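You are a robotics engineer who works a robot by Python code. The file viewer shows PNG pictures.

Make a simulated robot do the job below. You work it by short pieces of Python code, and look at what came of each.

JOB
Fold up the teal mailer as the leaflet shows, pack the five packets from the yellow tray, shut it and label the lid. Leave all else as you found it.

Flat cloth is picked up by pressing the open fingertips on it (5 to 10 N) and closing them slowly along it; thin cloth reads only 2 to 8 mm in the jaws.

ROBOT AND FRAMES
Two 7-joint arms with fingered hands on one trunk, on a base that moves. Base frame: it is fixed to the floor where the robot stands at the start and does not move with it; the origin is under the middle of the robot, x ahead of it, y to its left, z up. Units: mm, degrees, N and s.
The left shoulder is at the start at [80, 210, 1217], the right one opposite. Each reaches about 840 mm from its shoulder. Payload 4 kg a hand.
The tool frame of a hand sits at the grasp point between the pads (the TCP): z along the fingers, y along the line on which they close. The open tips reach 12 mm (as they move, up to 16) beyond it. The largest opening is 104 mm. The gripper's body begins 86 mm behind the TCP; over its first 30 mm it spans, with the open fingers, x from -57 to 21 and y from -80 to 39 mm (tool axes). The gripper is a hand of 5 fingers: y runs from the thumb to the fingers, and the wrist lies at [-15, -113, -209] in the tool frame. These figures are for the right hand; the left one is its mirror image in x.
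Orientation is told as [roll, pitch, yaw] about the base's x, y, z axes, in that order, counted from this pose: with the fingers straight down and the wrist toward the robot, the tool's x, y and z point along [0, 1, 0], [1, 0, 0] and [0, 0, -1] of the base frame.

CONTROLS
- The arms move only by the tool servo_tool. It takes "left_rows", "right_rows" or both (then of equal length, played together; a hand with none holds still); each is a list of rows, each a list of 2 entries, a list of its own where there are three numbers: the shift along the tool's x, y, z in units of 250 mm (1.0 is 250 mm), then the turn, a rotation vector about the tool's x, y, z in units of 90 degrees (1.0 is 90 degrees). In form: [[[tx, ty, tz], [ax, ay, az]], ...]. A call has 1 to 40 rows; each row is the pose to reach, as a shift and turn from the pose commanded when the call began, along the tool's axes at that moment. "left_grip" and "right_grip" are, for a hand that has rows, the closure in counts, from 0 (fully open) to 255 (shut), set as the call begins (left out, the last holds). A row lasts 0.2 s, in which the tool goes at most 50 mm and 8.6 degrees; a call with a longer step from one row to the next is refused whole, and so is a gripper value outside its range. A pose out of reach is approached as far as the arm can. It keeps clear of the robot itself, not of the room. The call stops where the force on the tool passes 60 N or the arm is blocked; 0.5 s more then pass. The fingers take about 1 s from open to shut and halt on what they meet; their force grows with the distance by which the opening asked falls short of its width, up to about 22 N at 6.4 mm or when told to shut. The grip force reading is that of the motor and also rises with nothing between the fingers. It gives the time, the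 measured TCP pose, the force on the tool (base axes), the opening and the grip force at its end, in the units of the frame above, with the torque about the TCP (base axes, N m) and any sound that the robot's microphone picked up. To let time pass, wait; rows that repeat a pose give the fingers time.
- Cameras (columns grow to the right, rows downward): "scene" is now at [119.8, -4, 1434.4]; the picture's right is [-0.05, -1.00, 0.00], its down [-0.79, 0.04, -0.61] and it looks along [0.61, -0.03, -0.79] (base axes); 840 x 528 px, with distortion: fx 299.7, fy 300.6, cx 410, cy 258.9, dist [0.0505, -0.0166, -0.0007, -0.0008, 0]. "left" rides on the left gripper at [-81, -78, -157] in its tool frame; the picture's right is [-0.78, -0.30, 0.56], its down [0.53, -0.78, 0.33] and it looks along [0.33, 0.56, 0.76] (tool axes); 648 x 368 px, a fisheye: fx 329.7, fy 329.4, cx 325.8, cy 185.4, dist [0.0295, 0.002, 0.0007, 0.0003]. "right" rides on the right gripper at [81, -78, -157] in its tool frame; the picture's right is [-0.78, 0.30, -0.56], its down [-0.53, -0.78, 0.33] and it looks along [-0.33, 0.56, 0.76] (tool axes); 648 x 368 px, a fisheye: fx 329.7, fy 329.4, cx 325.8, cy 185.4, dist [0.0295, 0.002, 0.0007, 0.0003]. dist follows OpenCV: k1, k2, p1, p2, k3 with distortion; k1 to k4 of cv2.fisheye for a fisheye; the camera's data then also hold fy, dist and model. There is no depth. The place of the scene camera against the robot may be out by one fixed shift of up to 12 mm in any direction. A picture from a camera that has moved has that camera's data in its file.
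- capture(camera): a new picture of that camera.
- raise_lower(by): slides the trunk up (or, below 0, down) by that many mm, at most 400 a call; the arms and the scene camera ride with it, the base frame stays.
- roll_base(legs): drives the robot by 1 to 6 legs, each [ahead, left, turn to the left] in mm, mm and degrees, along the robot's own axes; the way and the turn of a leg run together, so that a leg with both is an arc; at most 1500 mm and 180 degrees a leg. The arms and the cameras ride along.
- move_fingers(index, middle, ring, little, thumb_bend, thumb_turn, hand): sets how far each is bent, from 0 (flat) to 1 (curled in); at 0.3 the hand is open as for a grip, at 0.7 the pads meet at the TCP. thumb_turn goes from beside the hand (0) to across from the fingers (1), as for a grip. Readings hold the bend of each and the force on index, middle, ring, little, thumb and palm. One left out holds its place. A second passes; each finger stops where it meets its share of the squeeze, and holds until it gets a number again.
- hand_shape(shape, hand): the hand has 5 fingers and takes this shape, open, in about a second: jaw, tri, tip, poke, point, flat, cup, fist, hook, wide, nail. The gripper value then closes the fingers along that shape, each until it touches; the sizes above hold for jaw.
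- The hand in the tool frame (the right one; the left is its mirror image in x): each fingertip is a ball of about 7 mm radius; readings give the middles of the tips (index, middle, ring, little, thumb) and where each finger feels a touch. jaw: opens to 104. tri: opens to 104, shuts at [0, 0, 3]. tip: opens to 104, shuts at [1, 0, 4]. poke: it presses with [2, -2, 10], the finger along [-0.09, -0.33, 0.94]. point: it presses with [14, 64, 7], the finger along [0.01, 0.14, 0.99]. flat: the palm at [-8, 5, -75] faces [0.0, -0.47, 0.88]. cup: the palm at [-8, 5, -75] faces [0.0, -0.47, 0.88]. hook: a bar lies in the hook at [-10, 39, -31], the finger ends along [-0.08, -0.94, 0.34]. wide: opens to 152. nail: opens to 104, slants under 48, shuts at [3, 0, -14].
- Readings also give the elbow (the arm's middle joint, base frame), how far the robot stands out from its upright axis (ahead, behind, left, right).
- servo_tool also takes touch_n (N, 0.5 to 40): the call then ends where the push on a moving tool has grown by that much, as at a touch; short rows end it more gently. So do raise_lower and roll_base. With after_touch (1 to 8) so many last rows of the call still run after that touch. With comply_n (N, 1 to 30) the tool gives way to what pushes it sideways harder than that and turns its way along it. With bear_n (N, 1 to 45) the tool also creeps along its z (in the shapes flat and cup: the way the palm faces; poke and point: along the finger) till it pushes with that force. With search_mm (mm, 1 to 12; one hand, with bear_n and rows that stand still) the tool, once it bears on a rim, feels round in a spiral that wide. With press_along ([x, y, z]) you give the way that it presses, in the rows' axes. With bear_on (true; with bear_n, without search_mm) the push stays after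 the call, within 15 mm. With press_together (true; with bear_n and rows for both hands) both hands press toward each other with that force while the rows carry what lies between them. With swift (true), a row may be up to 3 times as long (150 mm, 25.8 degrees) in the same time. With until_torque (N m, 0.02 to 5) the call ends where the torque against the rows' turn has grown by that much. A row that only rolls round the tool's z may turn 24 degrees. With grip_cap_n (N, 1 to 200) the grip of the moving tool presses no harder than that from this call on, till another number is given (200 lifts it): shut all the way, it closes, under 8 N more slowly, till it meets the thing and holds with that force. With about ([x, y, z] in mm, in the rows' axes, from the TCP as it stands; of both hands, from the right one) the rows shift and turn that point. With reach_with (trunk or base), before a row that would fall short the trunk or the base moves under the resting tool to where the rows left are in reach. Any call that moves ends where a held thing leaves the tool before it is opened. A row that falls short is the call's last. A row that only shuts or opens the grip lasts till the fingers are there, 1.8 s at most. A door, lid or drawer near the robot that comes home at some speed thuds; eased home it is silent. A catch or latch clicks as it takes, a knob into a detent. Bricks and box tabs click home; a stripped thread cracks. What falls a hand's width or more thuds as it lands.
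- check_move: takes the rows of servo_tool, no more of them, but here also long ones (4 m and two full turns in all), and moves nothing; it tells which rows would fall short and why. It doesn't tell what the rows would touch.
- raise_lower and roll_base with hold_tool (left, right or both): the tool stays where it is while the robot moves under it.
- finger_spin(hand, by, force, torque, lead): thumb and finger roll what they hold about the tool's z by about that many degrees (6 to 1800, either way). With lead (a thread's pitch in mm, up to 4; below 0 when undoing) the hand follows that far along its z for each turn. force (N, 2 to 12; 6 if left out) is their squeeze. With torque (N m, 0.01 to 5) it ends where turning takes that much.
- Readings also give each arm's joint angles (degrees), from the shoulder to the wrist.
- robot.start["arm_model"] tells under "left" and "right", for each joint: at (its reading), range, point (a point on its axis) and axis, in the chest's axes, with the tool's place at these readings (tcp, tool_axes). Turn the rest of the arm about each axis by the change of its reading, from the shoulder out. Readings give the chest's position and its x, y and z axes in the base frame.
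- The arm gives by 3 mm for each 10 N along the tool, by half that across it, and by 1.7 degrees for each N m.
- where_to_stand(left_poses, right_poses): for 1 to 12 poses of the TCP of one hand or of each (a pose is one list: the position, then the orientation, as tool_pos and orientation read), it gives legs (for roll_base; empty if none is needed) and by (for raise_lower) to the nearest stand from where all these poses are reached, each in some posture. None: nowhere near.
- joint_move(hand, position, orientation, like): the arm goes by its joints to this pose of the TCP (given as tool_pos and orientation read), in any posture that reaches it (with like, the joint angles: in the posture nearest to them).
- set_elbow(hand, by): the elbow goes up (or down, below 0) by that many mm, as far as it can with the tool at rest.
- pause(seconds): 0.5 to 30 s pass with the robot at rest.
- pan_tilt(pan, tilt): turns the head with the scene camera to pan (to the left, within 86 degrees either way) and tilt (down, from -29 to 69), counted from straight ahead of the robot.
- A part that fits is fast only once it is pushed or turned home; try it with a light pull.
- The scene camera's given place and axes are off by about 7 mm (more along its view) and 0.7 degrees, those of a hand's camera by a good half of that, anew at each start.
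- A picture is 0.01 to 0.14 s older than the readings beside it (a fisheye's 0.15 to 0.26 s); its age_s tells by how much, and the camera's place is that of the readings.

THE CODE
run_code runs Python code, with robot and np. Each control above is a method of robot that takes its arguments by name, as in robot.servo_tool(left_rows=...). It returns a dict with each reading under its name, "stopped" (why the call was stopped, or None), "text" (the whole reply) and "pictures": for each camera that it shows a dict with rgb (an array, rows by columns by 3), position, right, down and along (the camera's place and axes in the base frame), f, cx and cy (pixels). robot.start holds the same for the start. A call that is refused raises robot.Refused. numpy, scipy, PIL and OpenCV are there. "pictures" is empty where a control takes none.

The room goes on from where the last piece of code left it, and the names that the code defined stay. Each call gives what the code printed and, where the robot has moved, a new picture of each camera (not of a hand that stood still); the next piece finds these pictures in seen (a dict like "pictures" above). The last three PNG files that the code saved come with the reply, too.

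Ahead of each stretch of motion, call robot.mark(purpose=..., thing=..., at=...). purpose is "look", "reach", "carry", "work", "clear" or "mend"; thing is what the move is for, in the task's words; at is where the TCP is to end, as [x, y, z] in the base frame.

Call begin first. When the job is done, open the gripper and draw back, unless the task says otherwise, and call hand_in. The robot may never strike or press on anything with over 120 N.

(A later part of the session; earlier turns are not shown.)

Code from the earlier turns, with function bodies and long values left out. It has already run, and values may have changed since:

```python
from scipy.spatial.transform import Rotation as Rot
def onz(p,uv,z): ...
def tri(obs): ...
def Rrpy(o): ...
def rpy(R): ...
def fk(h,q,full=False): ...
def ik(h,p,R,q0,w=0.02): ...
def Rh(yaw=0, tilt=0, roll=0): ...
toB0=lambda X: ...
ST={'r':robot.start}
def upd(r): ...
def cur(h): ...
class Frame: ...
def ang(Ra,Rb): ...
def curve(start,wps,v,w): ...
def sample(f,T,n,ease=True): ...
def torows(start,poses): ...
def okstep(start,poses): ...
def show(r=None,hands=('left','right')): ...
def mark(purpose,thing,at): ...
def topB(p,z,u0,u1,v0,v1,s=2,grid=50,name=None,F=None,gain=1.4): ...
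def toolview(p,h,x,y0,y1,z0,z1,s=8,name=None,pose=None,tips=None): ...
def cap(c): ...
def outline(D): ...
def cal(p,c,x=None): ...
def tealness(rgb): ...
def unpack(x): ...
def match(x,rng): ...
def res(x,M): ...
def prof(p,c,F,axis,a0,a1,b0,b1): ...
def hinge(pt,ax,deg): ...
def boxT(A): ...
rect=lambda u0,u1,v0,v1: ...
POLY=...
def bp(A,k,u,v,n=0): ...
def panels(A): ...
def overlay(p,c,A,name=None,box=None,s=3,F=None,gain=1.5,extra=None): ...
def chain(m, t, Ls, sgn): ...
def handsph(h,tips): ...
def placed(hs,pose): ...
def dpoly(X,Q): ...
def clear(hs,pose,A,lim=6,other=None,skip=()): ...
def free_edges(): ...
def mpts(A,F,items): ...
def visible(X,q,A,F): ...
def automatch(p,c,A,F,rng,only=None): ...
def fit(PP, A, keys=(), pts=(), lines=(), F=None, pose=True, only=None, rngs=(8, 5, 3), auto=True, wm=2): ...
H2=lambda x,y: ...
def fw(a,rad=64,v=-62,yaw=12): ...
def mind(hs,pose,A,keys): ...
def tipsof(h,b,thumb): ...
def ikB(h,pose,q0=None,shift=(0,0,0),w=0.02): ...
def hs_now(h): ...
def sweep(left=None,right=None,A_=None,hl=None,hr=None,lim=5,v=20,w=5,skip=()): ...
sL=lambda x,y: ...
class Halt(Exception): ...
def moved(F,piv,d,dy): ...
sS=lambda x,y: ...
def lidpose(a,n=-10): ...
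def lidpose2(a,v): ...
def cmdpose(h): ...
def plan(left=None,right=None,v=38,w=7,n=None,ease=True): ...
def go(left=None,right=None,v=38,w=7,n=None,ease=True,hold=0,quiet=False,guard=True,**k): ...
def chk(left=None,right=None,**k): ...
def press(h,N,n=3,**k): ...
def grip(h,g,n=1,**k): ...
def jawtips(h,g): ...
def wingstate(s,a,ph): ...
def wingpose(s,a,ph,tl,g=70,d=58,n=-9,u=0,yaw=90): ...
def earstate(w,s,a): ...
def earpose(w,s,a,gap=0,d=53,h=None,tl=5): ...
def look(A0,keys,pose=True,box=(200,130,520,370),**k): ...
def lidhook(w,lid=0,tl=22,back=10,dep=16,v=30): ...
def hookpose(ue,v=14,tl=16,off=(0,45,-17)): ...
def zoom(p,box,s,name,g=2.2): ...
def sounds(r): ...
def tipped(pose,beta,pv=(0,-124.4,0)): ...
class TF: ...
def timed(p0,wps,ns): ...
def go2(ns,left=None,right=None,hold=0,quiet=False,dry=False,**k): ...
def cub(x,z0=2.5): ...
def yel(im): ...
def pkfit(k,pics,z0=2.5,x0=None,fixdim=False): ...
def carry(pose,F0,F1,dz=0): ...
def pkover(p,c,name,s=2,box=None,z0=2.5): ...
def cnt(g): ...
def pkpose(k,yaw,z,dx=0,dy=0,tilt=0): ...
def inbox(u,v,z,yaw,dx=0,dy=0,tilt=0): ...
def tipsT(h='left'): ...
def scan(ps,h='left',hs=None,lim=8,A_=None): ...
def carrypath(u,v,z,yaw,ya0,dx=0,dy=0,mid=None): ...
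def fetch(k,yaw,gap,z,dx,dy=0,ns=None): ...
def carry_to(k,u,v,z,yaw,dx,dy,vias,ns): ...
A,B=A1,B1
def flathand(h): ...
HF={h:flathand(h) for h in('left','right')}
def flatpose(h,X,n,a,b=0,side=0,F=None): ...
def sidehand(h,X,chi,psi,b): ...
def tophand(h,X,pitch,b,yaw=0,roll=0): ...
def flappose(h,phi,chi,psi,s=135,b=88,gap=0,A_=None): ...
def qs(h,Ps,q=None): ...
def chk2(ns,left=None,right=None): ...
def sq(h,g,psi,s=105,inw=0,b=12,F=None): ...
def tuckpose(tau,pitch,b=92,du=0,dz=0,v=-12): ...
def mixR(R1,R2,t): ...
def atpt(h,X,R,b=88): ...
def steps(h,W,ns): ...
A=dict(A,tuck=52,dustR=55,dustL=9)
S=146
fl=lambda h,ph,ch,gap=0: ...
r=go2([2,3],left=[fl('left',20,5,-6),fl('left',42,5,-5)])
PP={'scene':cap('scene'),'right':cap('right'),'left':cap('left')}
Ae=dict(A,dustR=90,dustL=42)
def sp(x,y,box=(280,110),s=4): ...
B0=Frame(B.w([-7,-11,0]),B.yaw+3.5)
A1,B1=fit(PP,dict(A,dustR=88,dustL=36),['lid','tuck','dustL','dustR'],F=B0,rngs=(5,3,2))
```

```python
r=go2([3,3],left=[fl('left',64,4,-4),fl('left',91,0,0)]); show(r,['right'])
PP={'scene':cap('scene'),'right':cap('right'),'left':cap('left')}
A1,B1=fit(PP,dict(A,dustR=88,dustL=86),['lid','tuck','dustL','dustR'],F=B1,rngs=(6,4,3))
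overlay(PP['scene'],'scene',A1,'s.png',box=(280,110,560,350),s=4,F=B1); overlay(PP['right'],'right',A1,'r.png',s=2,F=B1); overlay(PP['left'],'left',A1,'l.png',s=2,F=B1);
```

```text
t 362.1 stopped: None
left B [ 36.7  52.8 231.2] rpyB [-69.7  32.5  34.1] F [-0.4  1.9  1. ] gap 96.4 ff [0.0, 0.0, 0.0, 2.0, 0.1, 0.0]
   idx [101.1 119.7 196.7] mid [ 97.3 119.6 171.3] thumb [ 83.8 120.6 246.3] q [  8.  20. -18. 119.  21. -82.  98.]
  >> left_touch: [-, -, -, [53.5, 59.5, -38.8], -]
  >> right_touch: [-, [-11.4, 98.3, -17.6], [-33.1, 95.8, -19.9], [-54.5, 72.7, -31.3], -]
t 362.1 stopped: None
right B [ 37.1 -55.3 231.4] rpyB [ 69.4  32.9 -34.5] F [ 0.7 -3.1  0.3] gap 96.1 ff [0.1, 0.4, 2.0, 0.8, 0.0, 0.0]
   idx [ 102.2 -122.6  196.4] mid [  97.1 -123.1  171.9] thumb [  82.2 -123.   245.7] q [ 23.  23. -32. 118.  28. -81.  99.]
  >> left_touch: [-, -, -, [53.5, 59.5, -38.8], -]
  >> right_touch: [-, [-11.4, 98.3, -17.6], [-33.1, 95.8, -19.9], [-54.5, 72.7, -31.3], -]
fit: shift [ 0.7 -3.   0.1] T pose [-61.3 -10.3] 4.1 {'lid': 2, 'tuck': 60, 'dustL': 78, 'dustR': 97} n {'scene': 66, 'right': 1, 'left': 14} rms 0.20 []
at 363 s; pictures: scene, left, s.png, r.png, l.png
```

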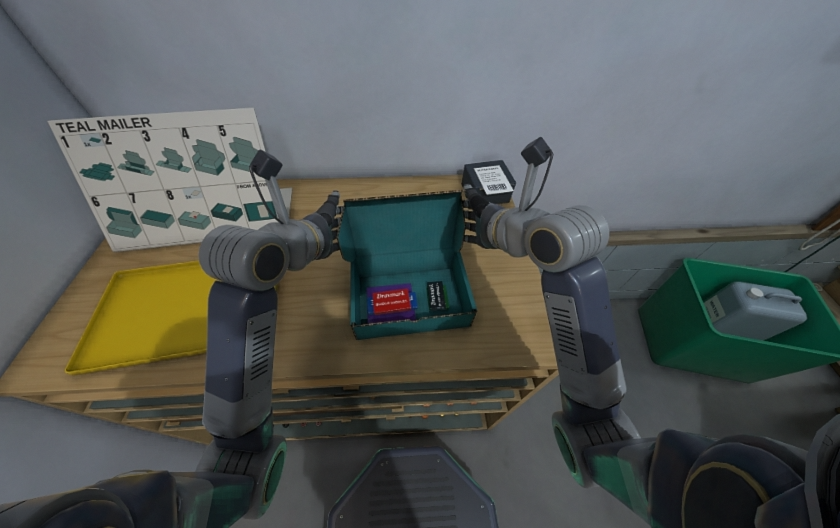

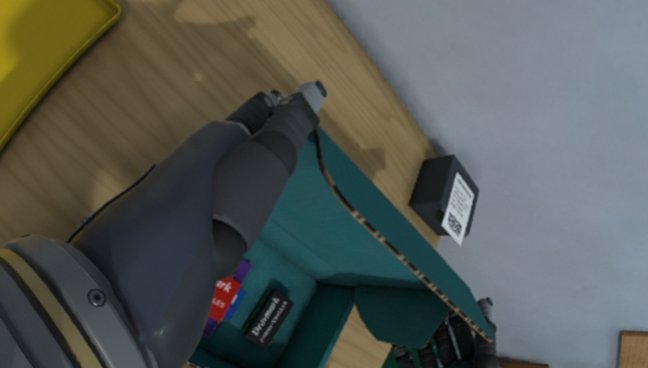

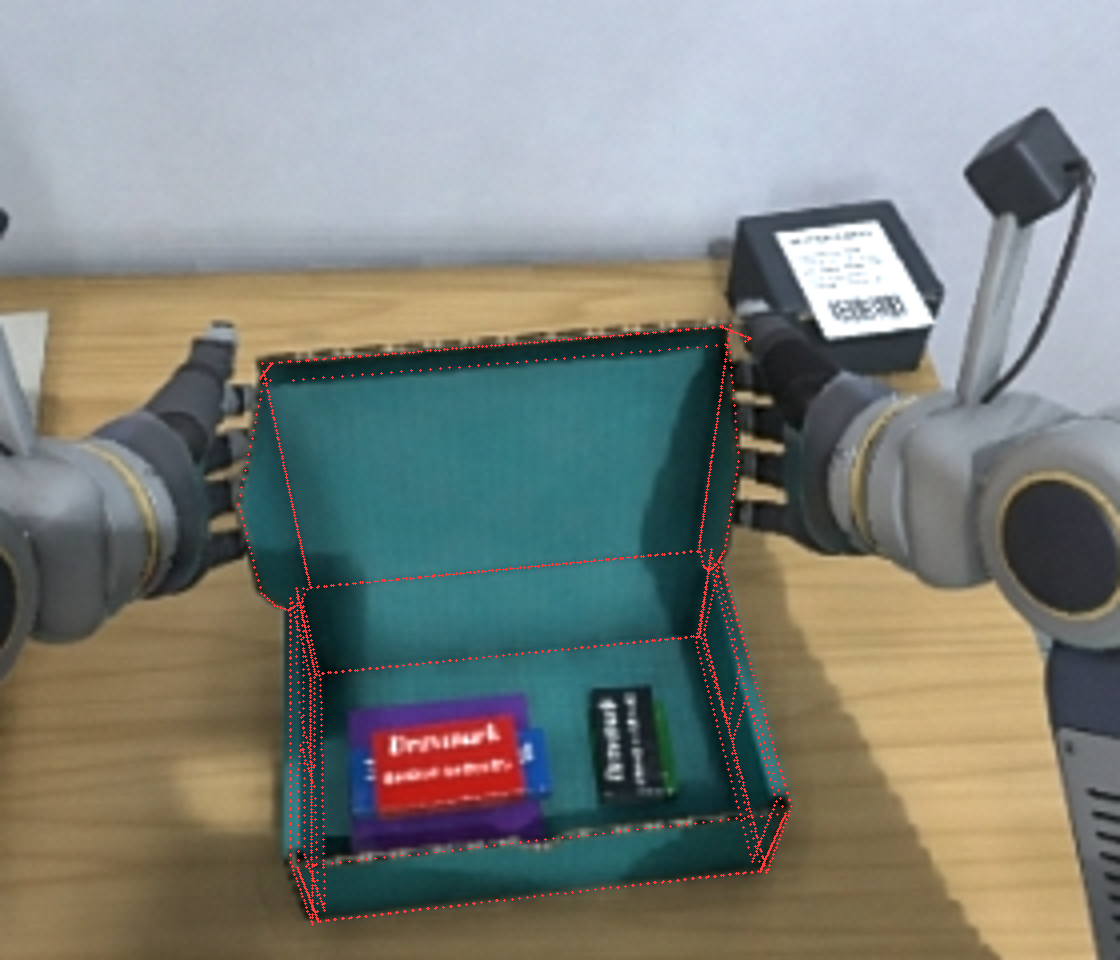

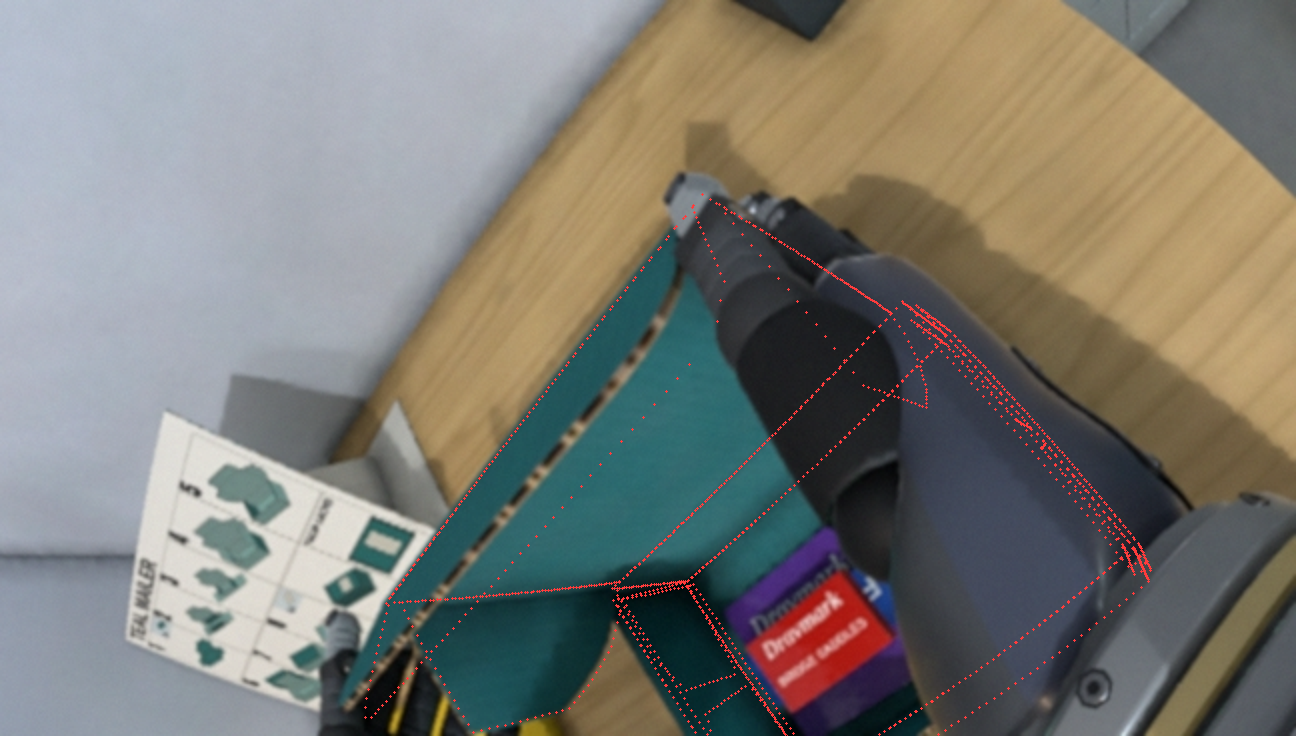

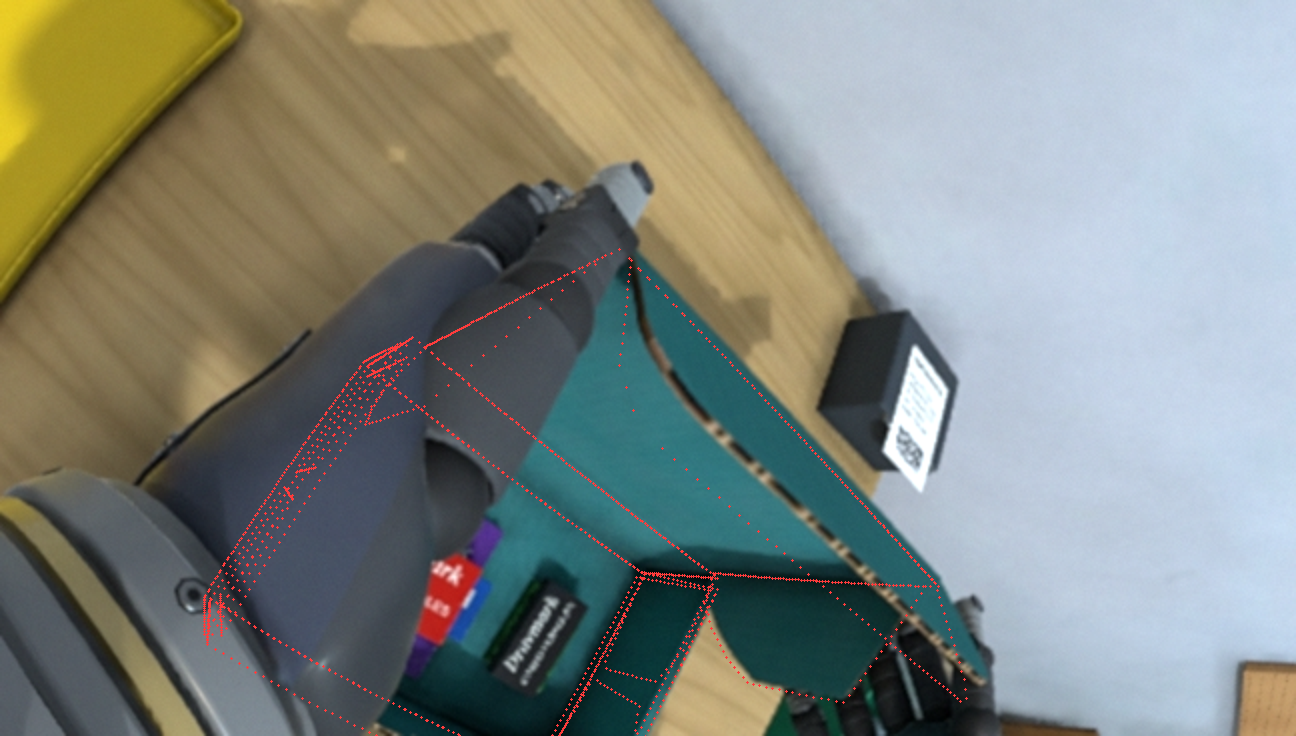

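```python
Bold=B; B=Frame(B1.w([0,2.2,0]),B1.yaw); A=dict(A,lid=3,tuck=50,dustL=80,dustR=94)
def midtip(h,p=None):
    p=p or cur(h); return B.l(p[0]+p[1]@np.array([10.5 if h=='left' else -10.5,105.5,-19]))
print(midtip('left'),midtip('right'),bp(A,'lid',254.5,0))
def sidetip(h,tip,chi,psi):
    R=sidehand(h,[0,0,0],chi,psi,0)[1]; return B.w(tip)-R@np.array([10.5 if h=='left' else -10.5,105.5,-19]),R
tl=midtip('left'); tr=midtip('right',cmdpose('right'))
mark('work','lid of the mailer',sidetip('left',tl+[0,-12,0],-2,38)[0])
go2([2],left=[sidetip('left',tl+[0,-5,0],-2,38)],right=[sidetip('right',tr+[0,1,0],-1.5,38)],quiet=True)
r=go([sidetip('left',tl+[0,-20,0],-2,38)],n=4,ease=False,touch_n=5); show(r,['right'])
print(midtip('left'),midtip('right'))
PP={'scene':cap('scene'),'right':cap('right'),'left':cap('left')}
A1,B1=fit(PP,dict(A,dustR=91,dustL=91),['lid','dustL','dustR'],rngs=(5,3,2))
overlay(PP['scene'],'scene',A1,'s.png',box=(280,110,560,350),s=4,F=B1); overlay(PP['right'],'right',A1,'r.png',s=2,F=B1); overlay(PP['left'],'left',A1,'l.png',s=2,F=B1);
```

```text
[113.2 124.2 171.8] [ 100.6 -117.1  171.5] [ 92.1   0.  176. ]
t 365.4 stopped: None
left B [ 55.   41.1 231.3] rpyB [-68.8  32.6  37.5] F [-0.1  8.4 -0.7] gap 96.4 ff [0.1, 0.0, 6.1, 1.3, 1.1, 0.1]
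   idx [115.7 111.5 196.9] mid [111.6 111.4 171.5] thumb [ 99.  111.5 246.1] q [  2.  21. -21. 118.  10. -82. 109.]
  >> left_touch: [-, -, [32.7, 96.7, -20.8], [53.6, 71.9, -29.8], [-30.7, 27.4, -56.1]]
  >> right_touch: [[10.2, 88.3, -26.2], [-11.8, 101.5, -19.9], [-33.1, 96.1, -20.6], [-54.4, 73.6, -31.9], -]
t 365.4 stopped: None
right B [ 43.6 -50.8 230.9] rpyB [ 69.5  32.3 -36.8] F [-0.2 -7.5  0.3] gap 0.0 ff [1.0, 2.1, 3.9, 0.5, 0.0, 0.0]
   idx [ 106.3 -122.4  196.6] mid [ 101.1 -123.2  170.5] thumb [  88.2 -120.7  246.7] q [ 24.  23. -31. 118.  29. -81.  98.]
  >> left_touch: [-, -, [32.7, 96.7, -20.8], [53.6, 71.9, -29.8], [-30.7, 27.4, -56.1]]
  >> right_touch: [[10.2, 88.3, -26.2], [-11.8, 101.5, -19.9], [-33.1, 96.1, -20.6], [-54.4, 73.6, -31.9], -]
[111.1 111.3 172. ] [ 100.8 -120.4  171.8]
fit: shift [0.1 0.2 0.4] T pose [-61.4  -7.9] 4.5 {'lid': 2, 'dustL': 91, 'dustR': 91} n {'scene': 7, 'right': 0, 'left': 0} rms 0.02 []
at 366 s; pictures: scene, right, left, s.png, r.png, l.png
```

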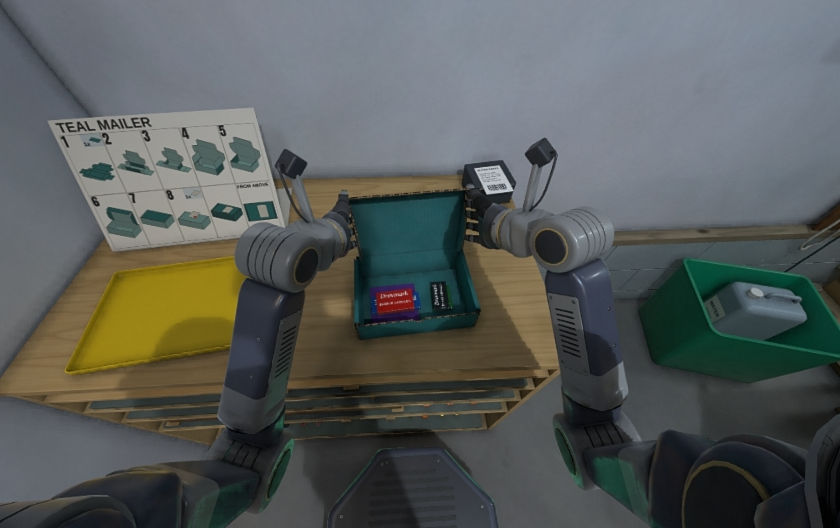

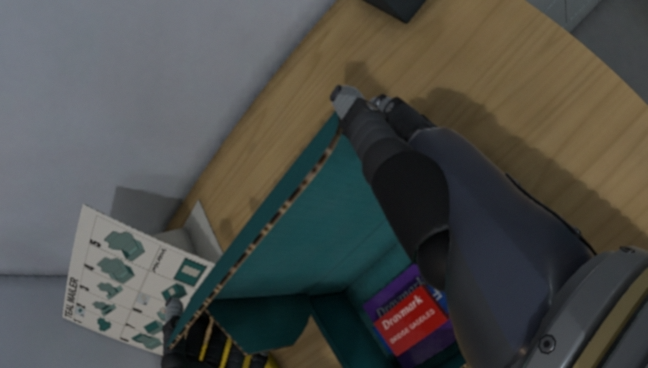

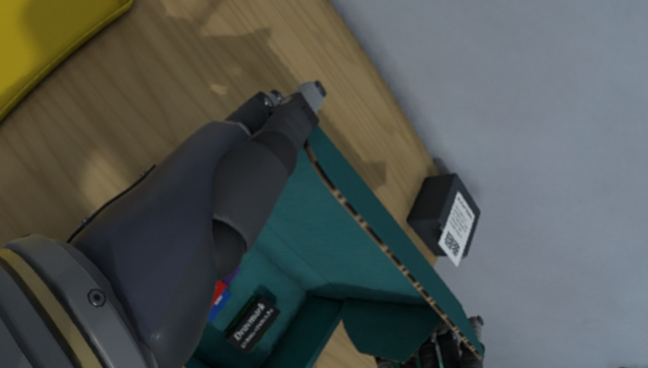

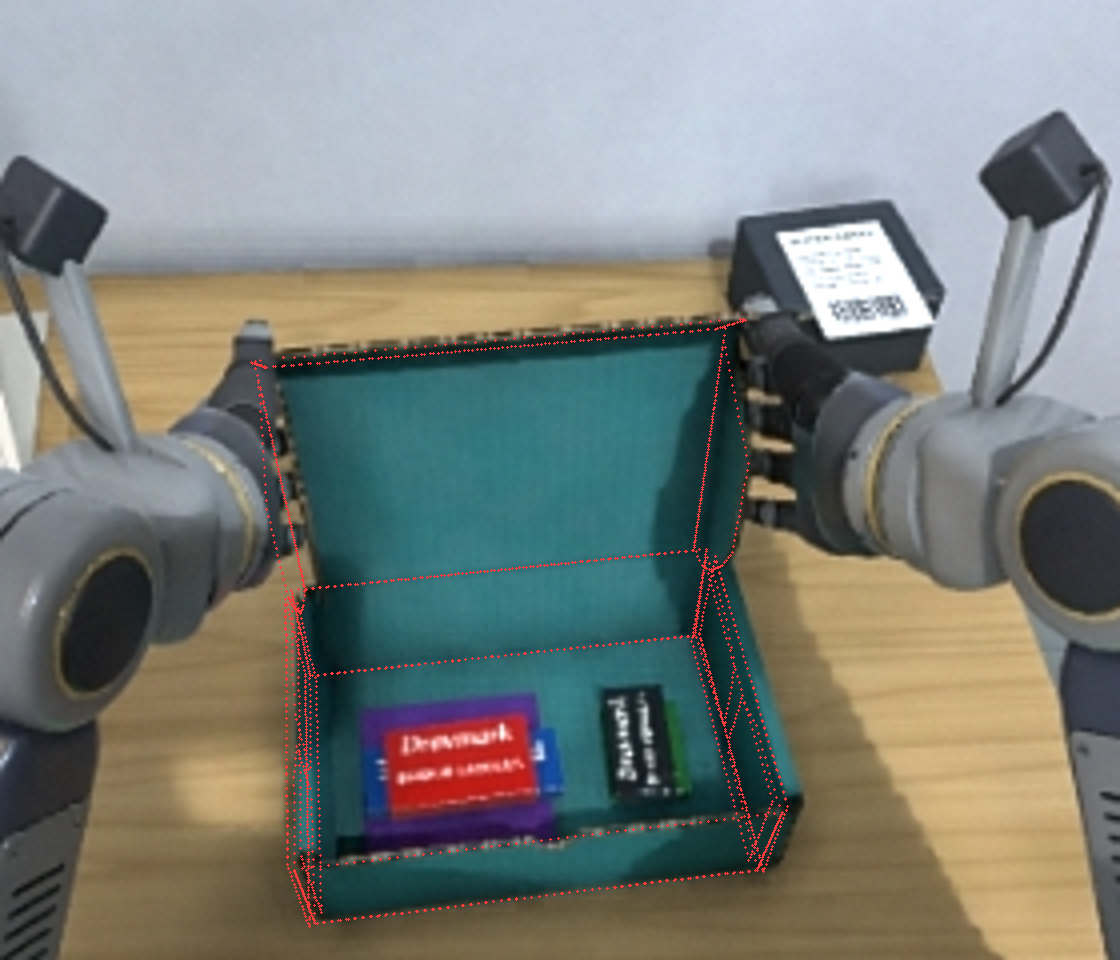

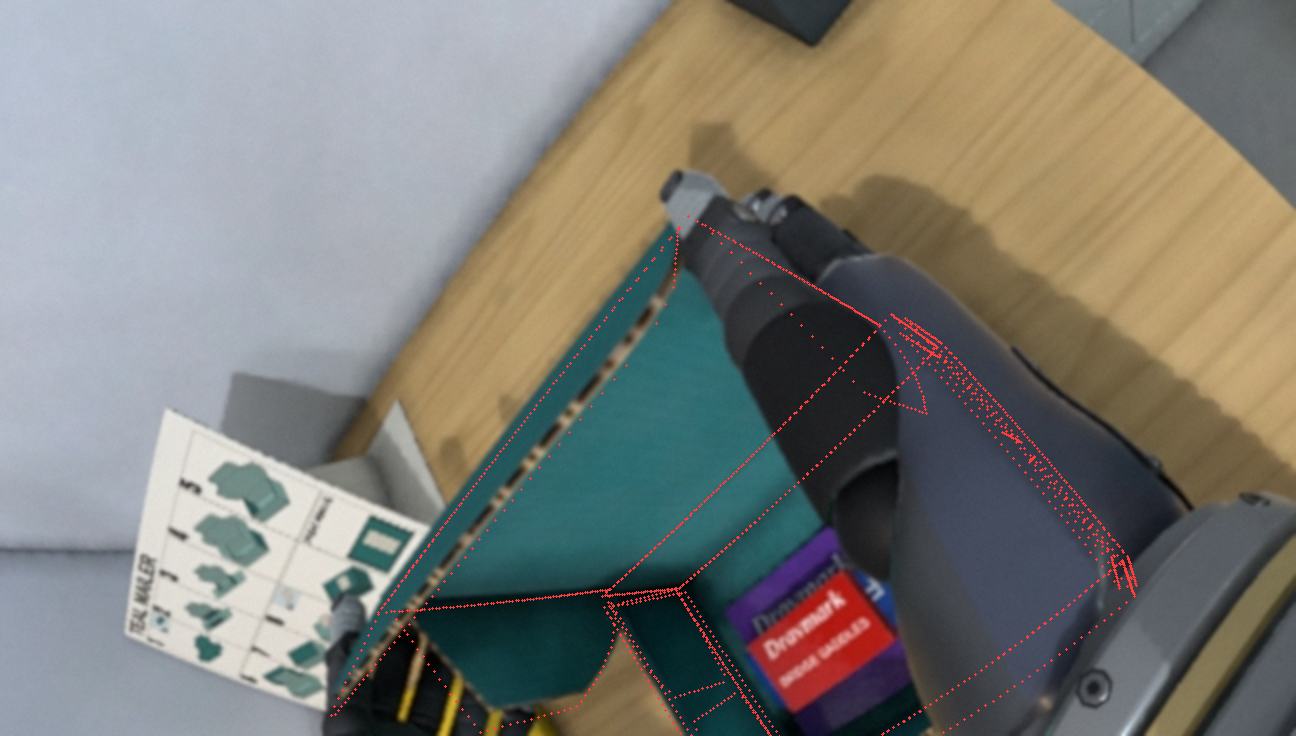

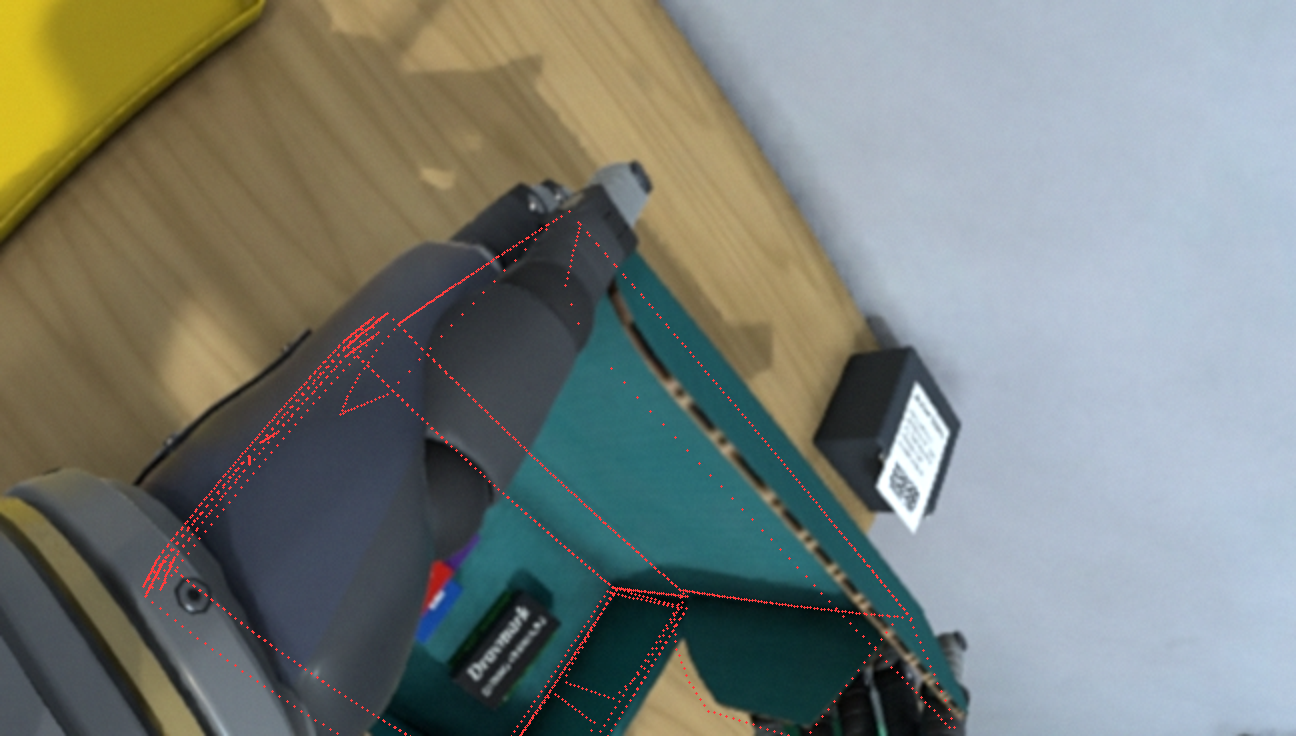

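```python
B=Frame(B.w([0,-6,0]),B.yaw+0.1); A=dict(A,lid=2,dustL=97,dustR=94)
P0={h:cmdpose(h) for h in ('left','right')}
X0={h:B.l(cur(h)[0]+cur(h)[1]@np.array(ST['r'][h+'_fingertips'][2])) for h in P0}; print(X0)
X0['right']=X0['right']+[5,0,3]
Hh=np.array([83.,0,76])
def lower(h,g,sig,bias):
    Rg=Rot.from_euler('y',-g,degrees=True).as_matrix(); Rs=B.R@Rot.from_euler('y',-sig,degrees=True).as_matrix()@B.R.T
    d=X0[h]-Hh; d[1]=0; d2=Rg@d*(1-bias/np.linalg.norm(d)); X=Hh+d2; X[1]=X0[h][1]
    return B.w(X)+Rs@(P0[h][0]-B.w(X0[h])),Rs@P0[h][1]
LW={h:[lower(h,*x) for x in((8,3,3),(30,12,3.5),(56,21,2))] for h in P0}
for h in P0:
    for g,p in zip((8,30,56),LW[h]):
        q,e=ikB(h,p); print(h,g,np.round(B.l(p[0])),clear(HF[h],p,dict(A,lid=2+g),lim=14,skip=('lid','dustL','dustR')),np.round(q),round(e,1))
chk2([2,4,5],left=LW['left'],right=LW['right'])
mark('work','lid of the mailer',LW['right'][2][0])
r=go2([2,4],left=LW['left'][:2],right=LW['right'][:2])
PP={'scene':cap('scene'),'right':cap('right'),'left':cap('left')}
Ae=dict(A,lid=32)
overlay(PP['scene'],'scene',Ae,'s.png',box=(280,130,560,370),s=4); overlay(PP['right'],'right',Ae,'r.png',s=2); overlay(PP['left'],'left',Ae,'l.png',s=2);
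```

```text
{'left': array([ 91.1, 117.4, 160.1]), 'right': array([  79.4, -116.6,  160.4])}
left 8 [ 41.  44. 226.] {'tuck:thumb1': -3, 'tuck:thumb3': -2, 'tuck:index2': 10, 'tuck:index1': 9, 'tuck:palm': 4, 'tuck:thumb2': -6} [  2.  16. -22. 120.   8. -77. 107.] 0.0
left 30 [  0.  44. 212.] {'tuck:thumb1': -4, 'tuck:middle1': 10, 'tuck:thumb3': 12, 'tuck:index2': 9, 'tuck:index1': -5, 'tuck:palm': -10, 'tuck:thumb2': 2} [  0.  -2. -22. 127.  -1. -58. 102.] 0.0
left 56 [-39.  44. 182.] {'tuck:middle1': -7, 'tuck:index1': 7, 'tuck:palm': -12, 'tuck:ring1': 3, 'tuck:little1': 13} [ -4. -21. -19. 126.  -8. -31.  99.] 0.0
right 8 [ 29. -42. 225.] {'tuck:thumb2': -6, 'tuck:thumb1': 6, 'tuck:palm': 12, 'tuck:thumb3': -5} [ 26.  16. -31. 120.  28. -76.  93.] 0.0
right 30 [-11. -42. 206.] {'tuck:thumb1': -9, 'tuck:thumb3': 4, 'tuck:index2': 8, 'tuck:index1': -1, 'tuck:palm': -8, 'tuck:thumb2': -6} [ 26.  -4. -27. 127.  29. -62.  74.] 0.0
right 56 [-48. -42. 173.] {'tuck:middle1': -4, 'tuck:index2': 11, 'tuck:index1': -3, 'tuck:palm': -13, 'tuck:ring1': 9} [ 19. -24. -15. 125.  47. -44.  45.] 0.0
[ 2  6 11] every row is in reach
t 367.6 stopped: None
left B [ -1.   47.8 214.8] rpyB [-76.9  22.4  34. ] F [-1.5  8.1  3.2] gap 96.4 ff [0.1, 0.2, 3.7, 1.5, 2.2, 0.0]
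   idx [ 65.3 118.6 194.5] mid [ 66.8 118.7 169.6] thumb [ 37.6 117.2 238.2] q [  1.  -2. -24. 128.  -4. -59. 103.]
right B [-12.6 -45.5 210.8] rpyB [ 77.   21.2 -33.2] F [ 1.7 -6.3  4.4] gap 95.8 ff [2.0, 2.3, 3.2, 0.0, 0.0, 0.1]
   idx [  57.  -113.5  192. ] mid [  56.2 -116.4  166.7] thumb [  27.5 -114.9  237.3] q [ 29.  -5. -30. 128.  28. -63.  73.]
  >> left_touch: [-, -, [30.9, 96.5, -21.5], [54.9, 73.4, -31.7], [-31.0, 26.4, -57.0]]
  >> right_touch: [[10.4, 85.6, -24.9], [-12.5, 100.0, -15.7], [-32.2, 95.1, -17.1], -, -]
at 368 s; pictures: scene, right, left, s.png, r.png, l.png
```

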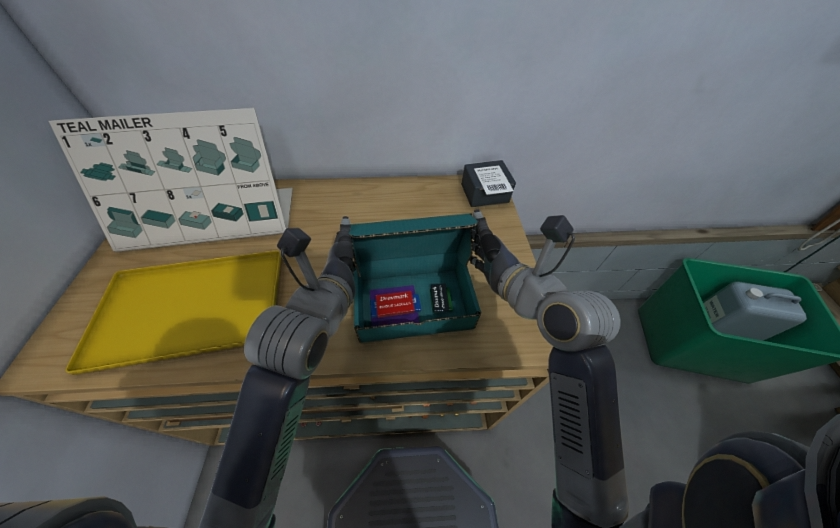

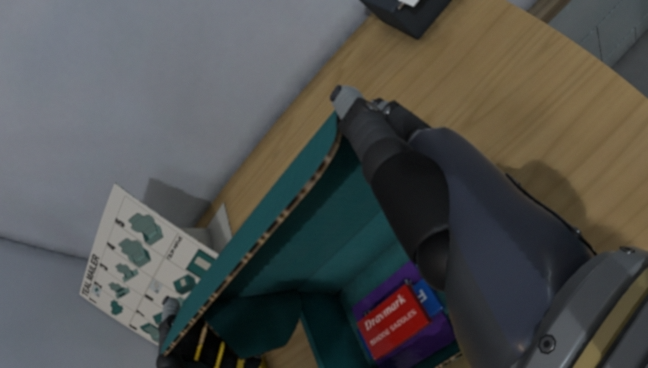

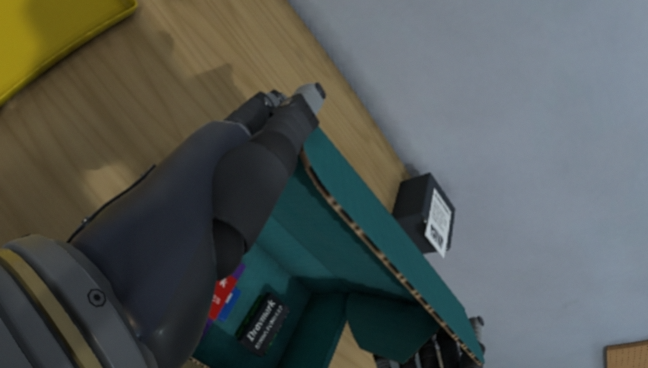

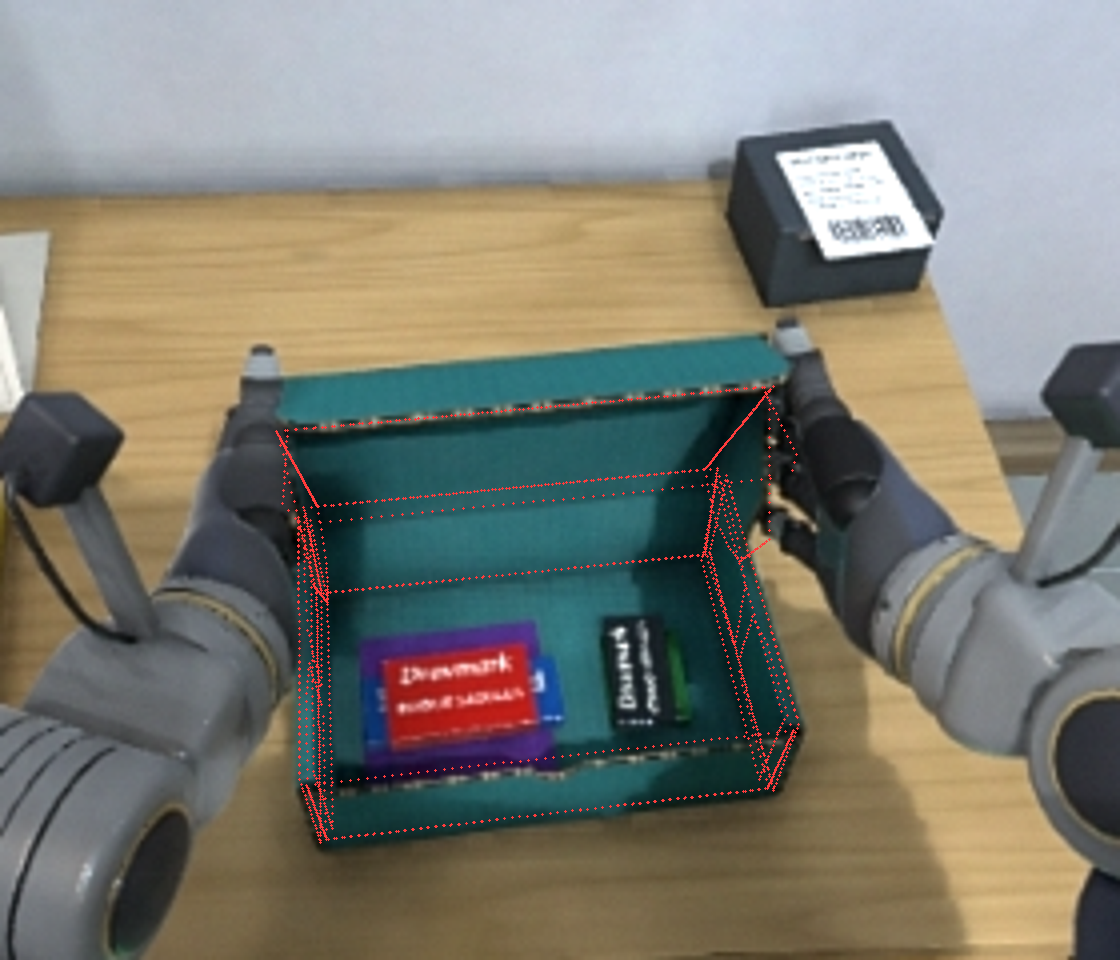

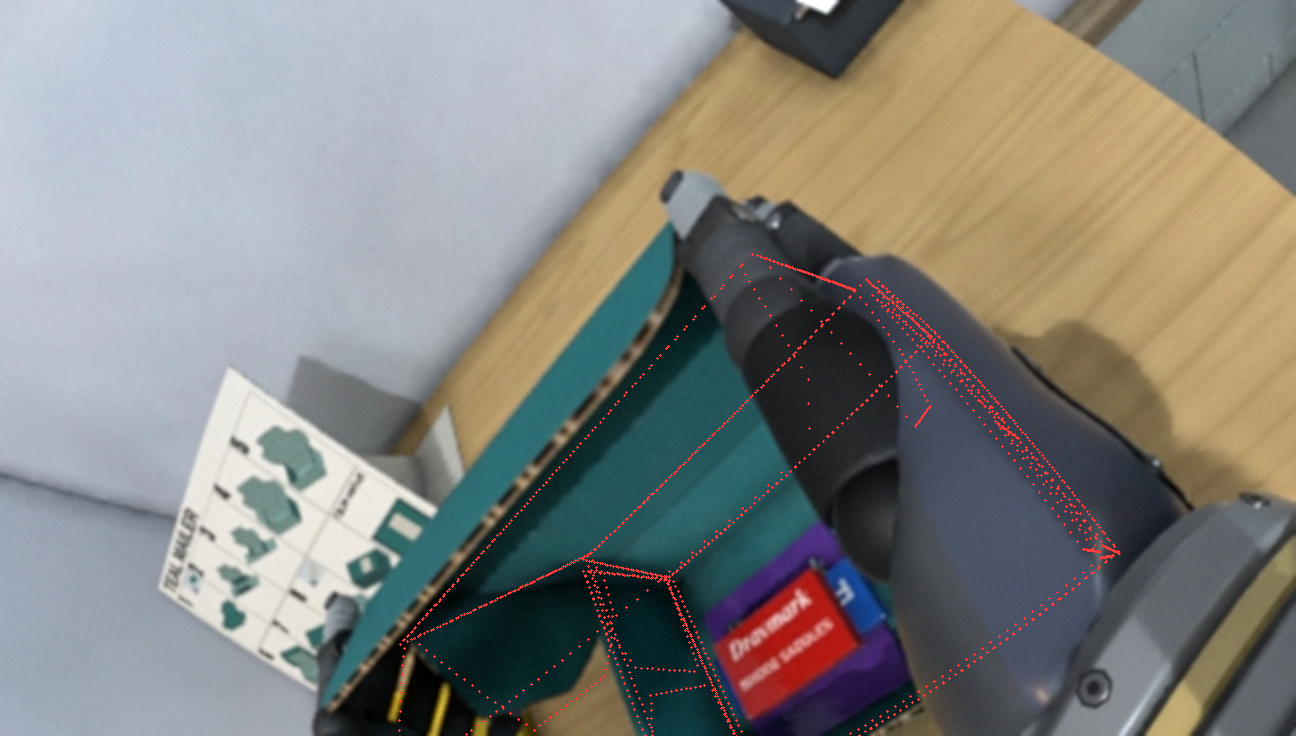

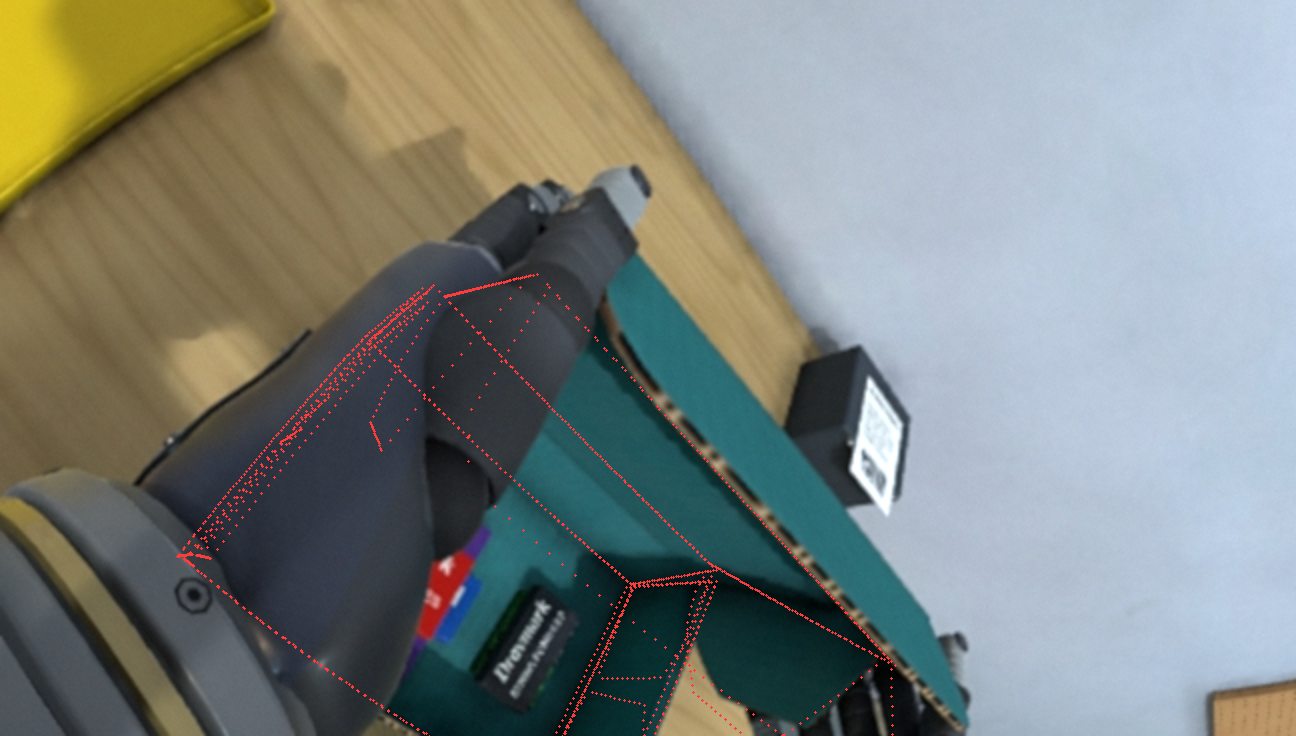

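```python
bx=(280,130)
pts=[('scene','lid',(310,-112.2),sp(768,334,bx)),('scene','front',(-79.3,-119.8),sp(777,793,bx)),('scene','front',(-79.3,119.8),sp(322,848,bx)),('scene','front',(-154.5,-119.8),sp(799,733,bx)),('scene','front',(-154.5,119.8),sp(307,793,bx))]
A1,B1=fit(PP,dict(A,lid=18,back=88),['back','lid','tuck','dustL','dustR'],pts=pts,rngs=(6,4,3))
overlay(PP['scene'],'scene',A1,'s.png',box=(280,130,560,370),s=4,F=B1); overlay(PP['right'],'right',A1,'r.png',s=2,F=B1); overlay(PP['left'],'left',A1,'l.png',s=2,F=B1);
for h in ('left','right'):
    p,R=cur(h); print(h,[None if t is None else np.round(B1.l(p+R@np.array(t))) for t in ST['r'][h+'_touch']])
print(bp(A1,'lid',154.5,0),bp(A1,'lid',254.5,0),bp(A1,'lid',310,0))
```

```text
fit: shift [-4.1 -0.8  0.6] T pose [-65.  -15.1] 4.8 {'back': 91, 'lid': 12, 'tuck': 51, 'dustL': 97, 'dustR': 97} n {'scene': 60, 'right': 24, 'left': 12} rms 0.60 [-0.4 -0.4 -1.4  0.1  2.   0.2 -0.2  0.7  0.8  0.5]
left [None, None, array([ 55., 116., 155.]), array([ 22., 112., 144.]), array([ 11., 112., 245.])]
right [array([  50., -110.,  195.]), array([  56., -110.,  167.]), array([  43., -108.,  151.]), None, None]
[78.3  0.  76.5] [ 56.1   0.  174. ] [ 43.8   0.  228.1]
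at 368 s; pictures: s.png, r.png, l.png
```

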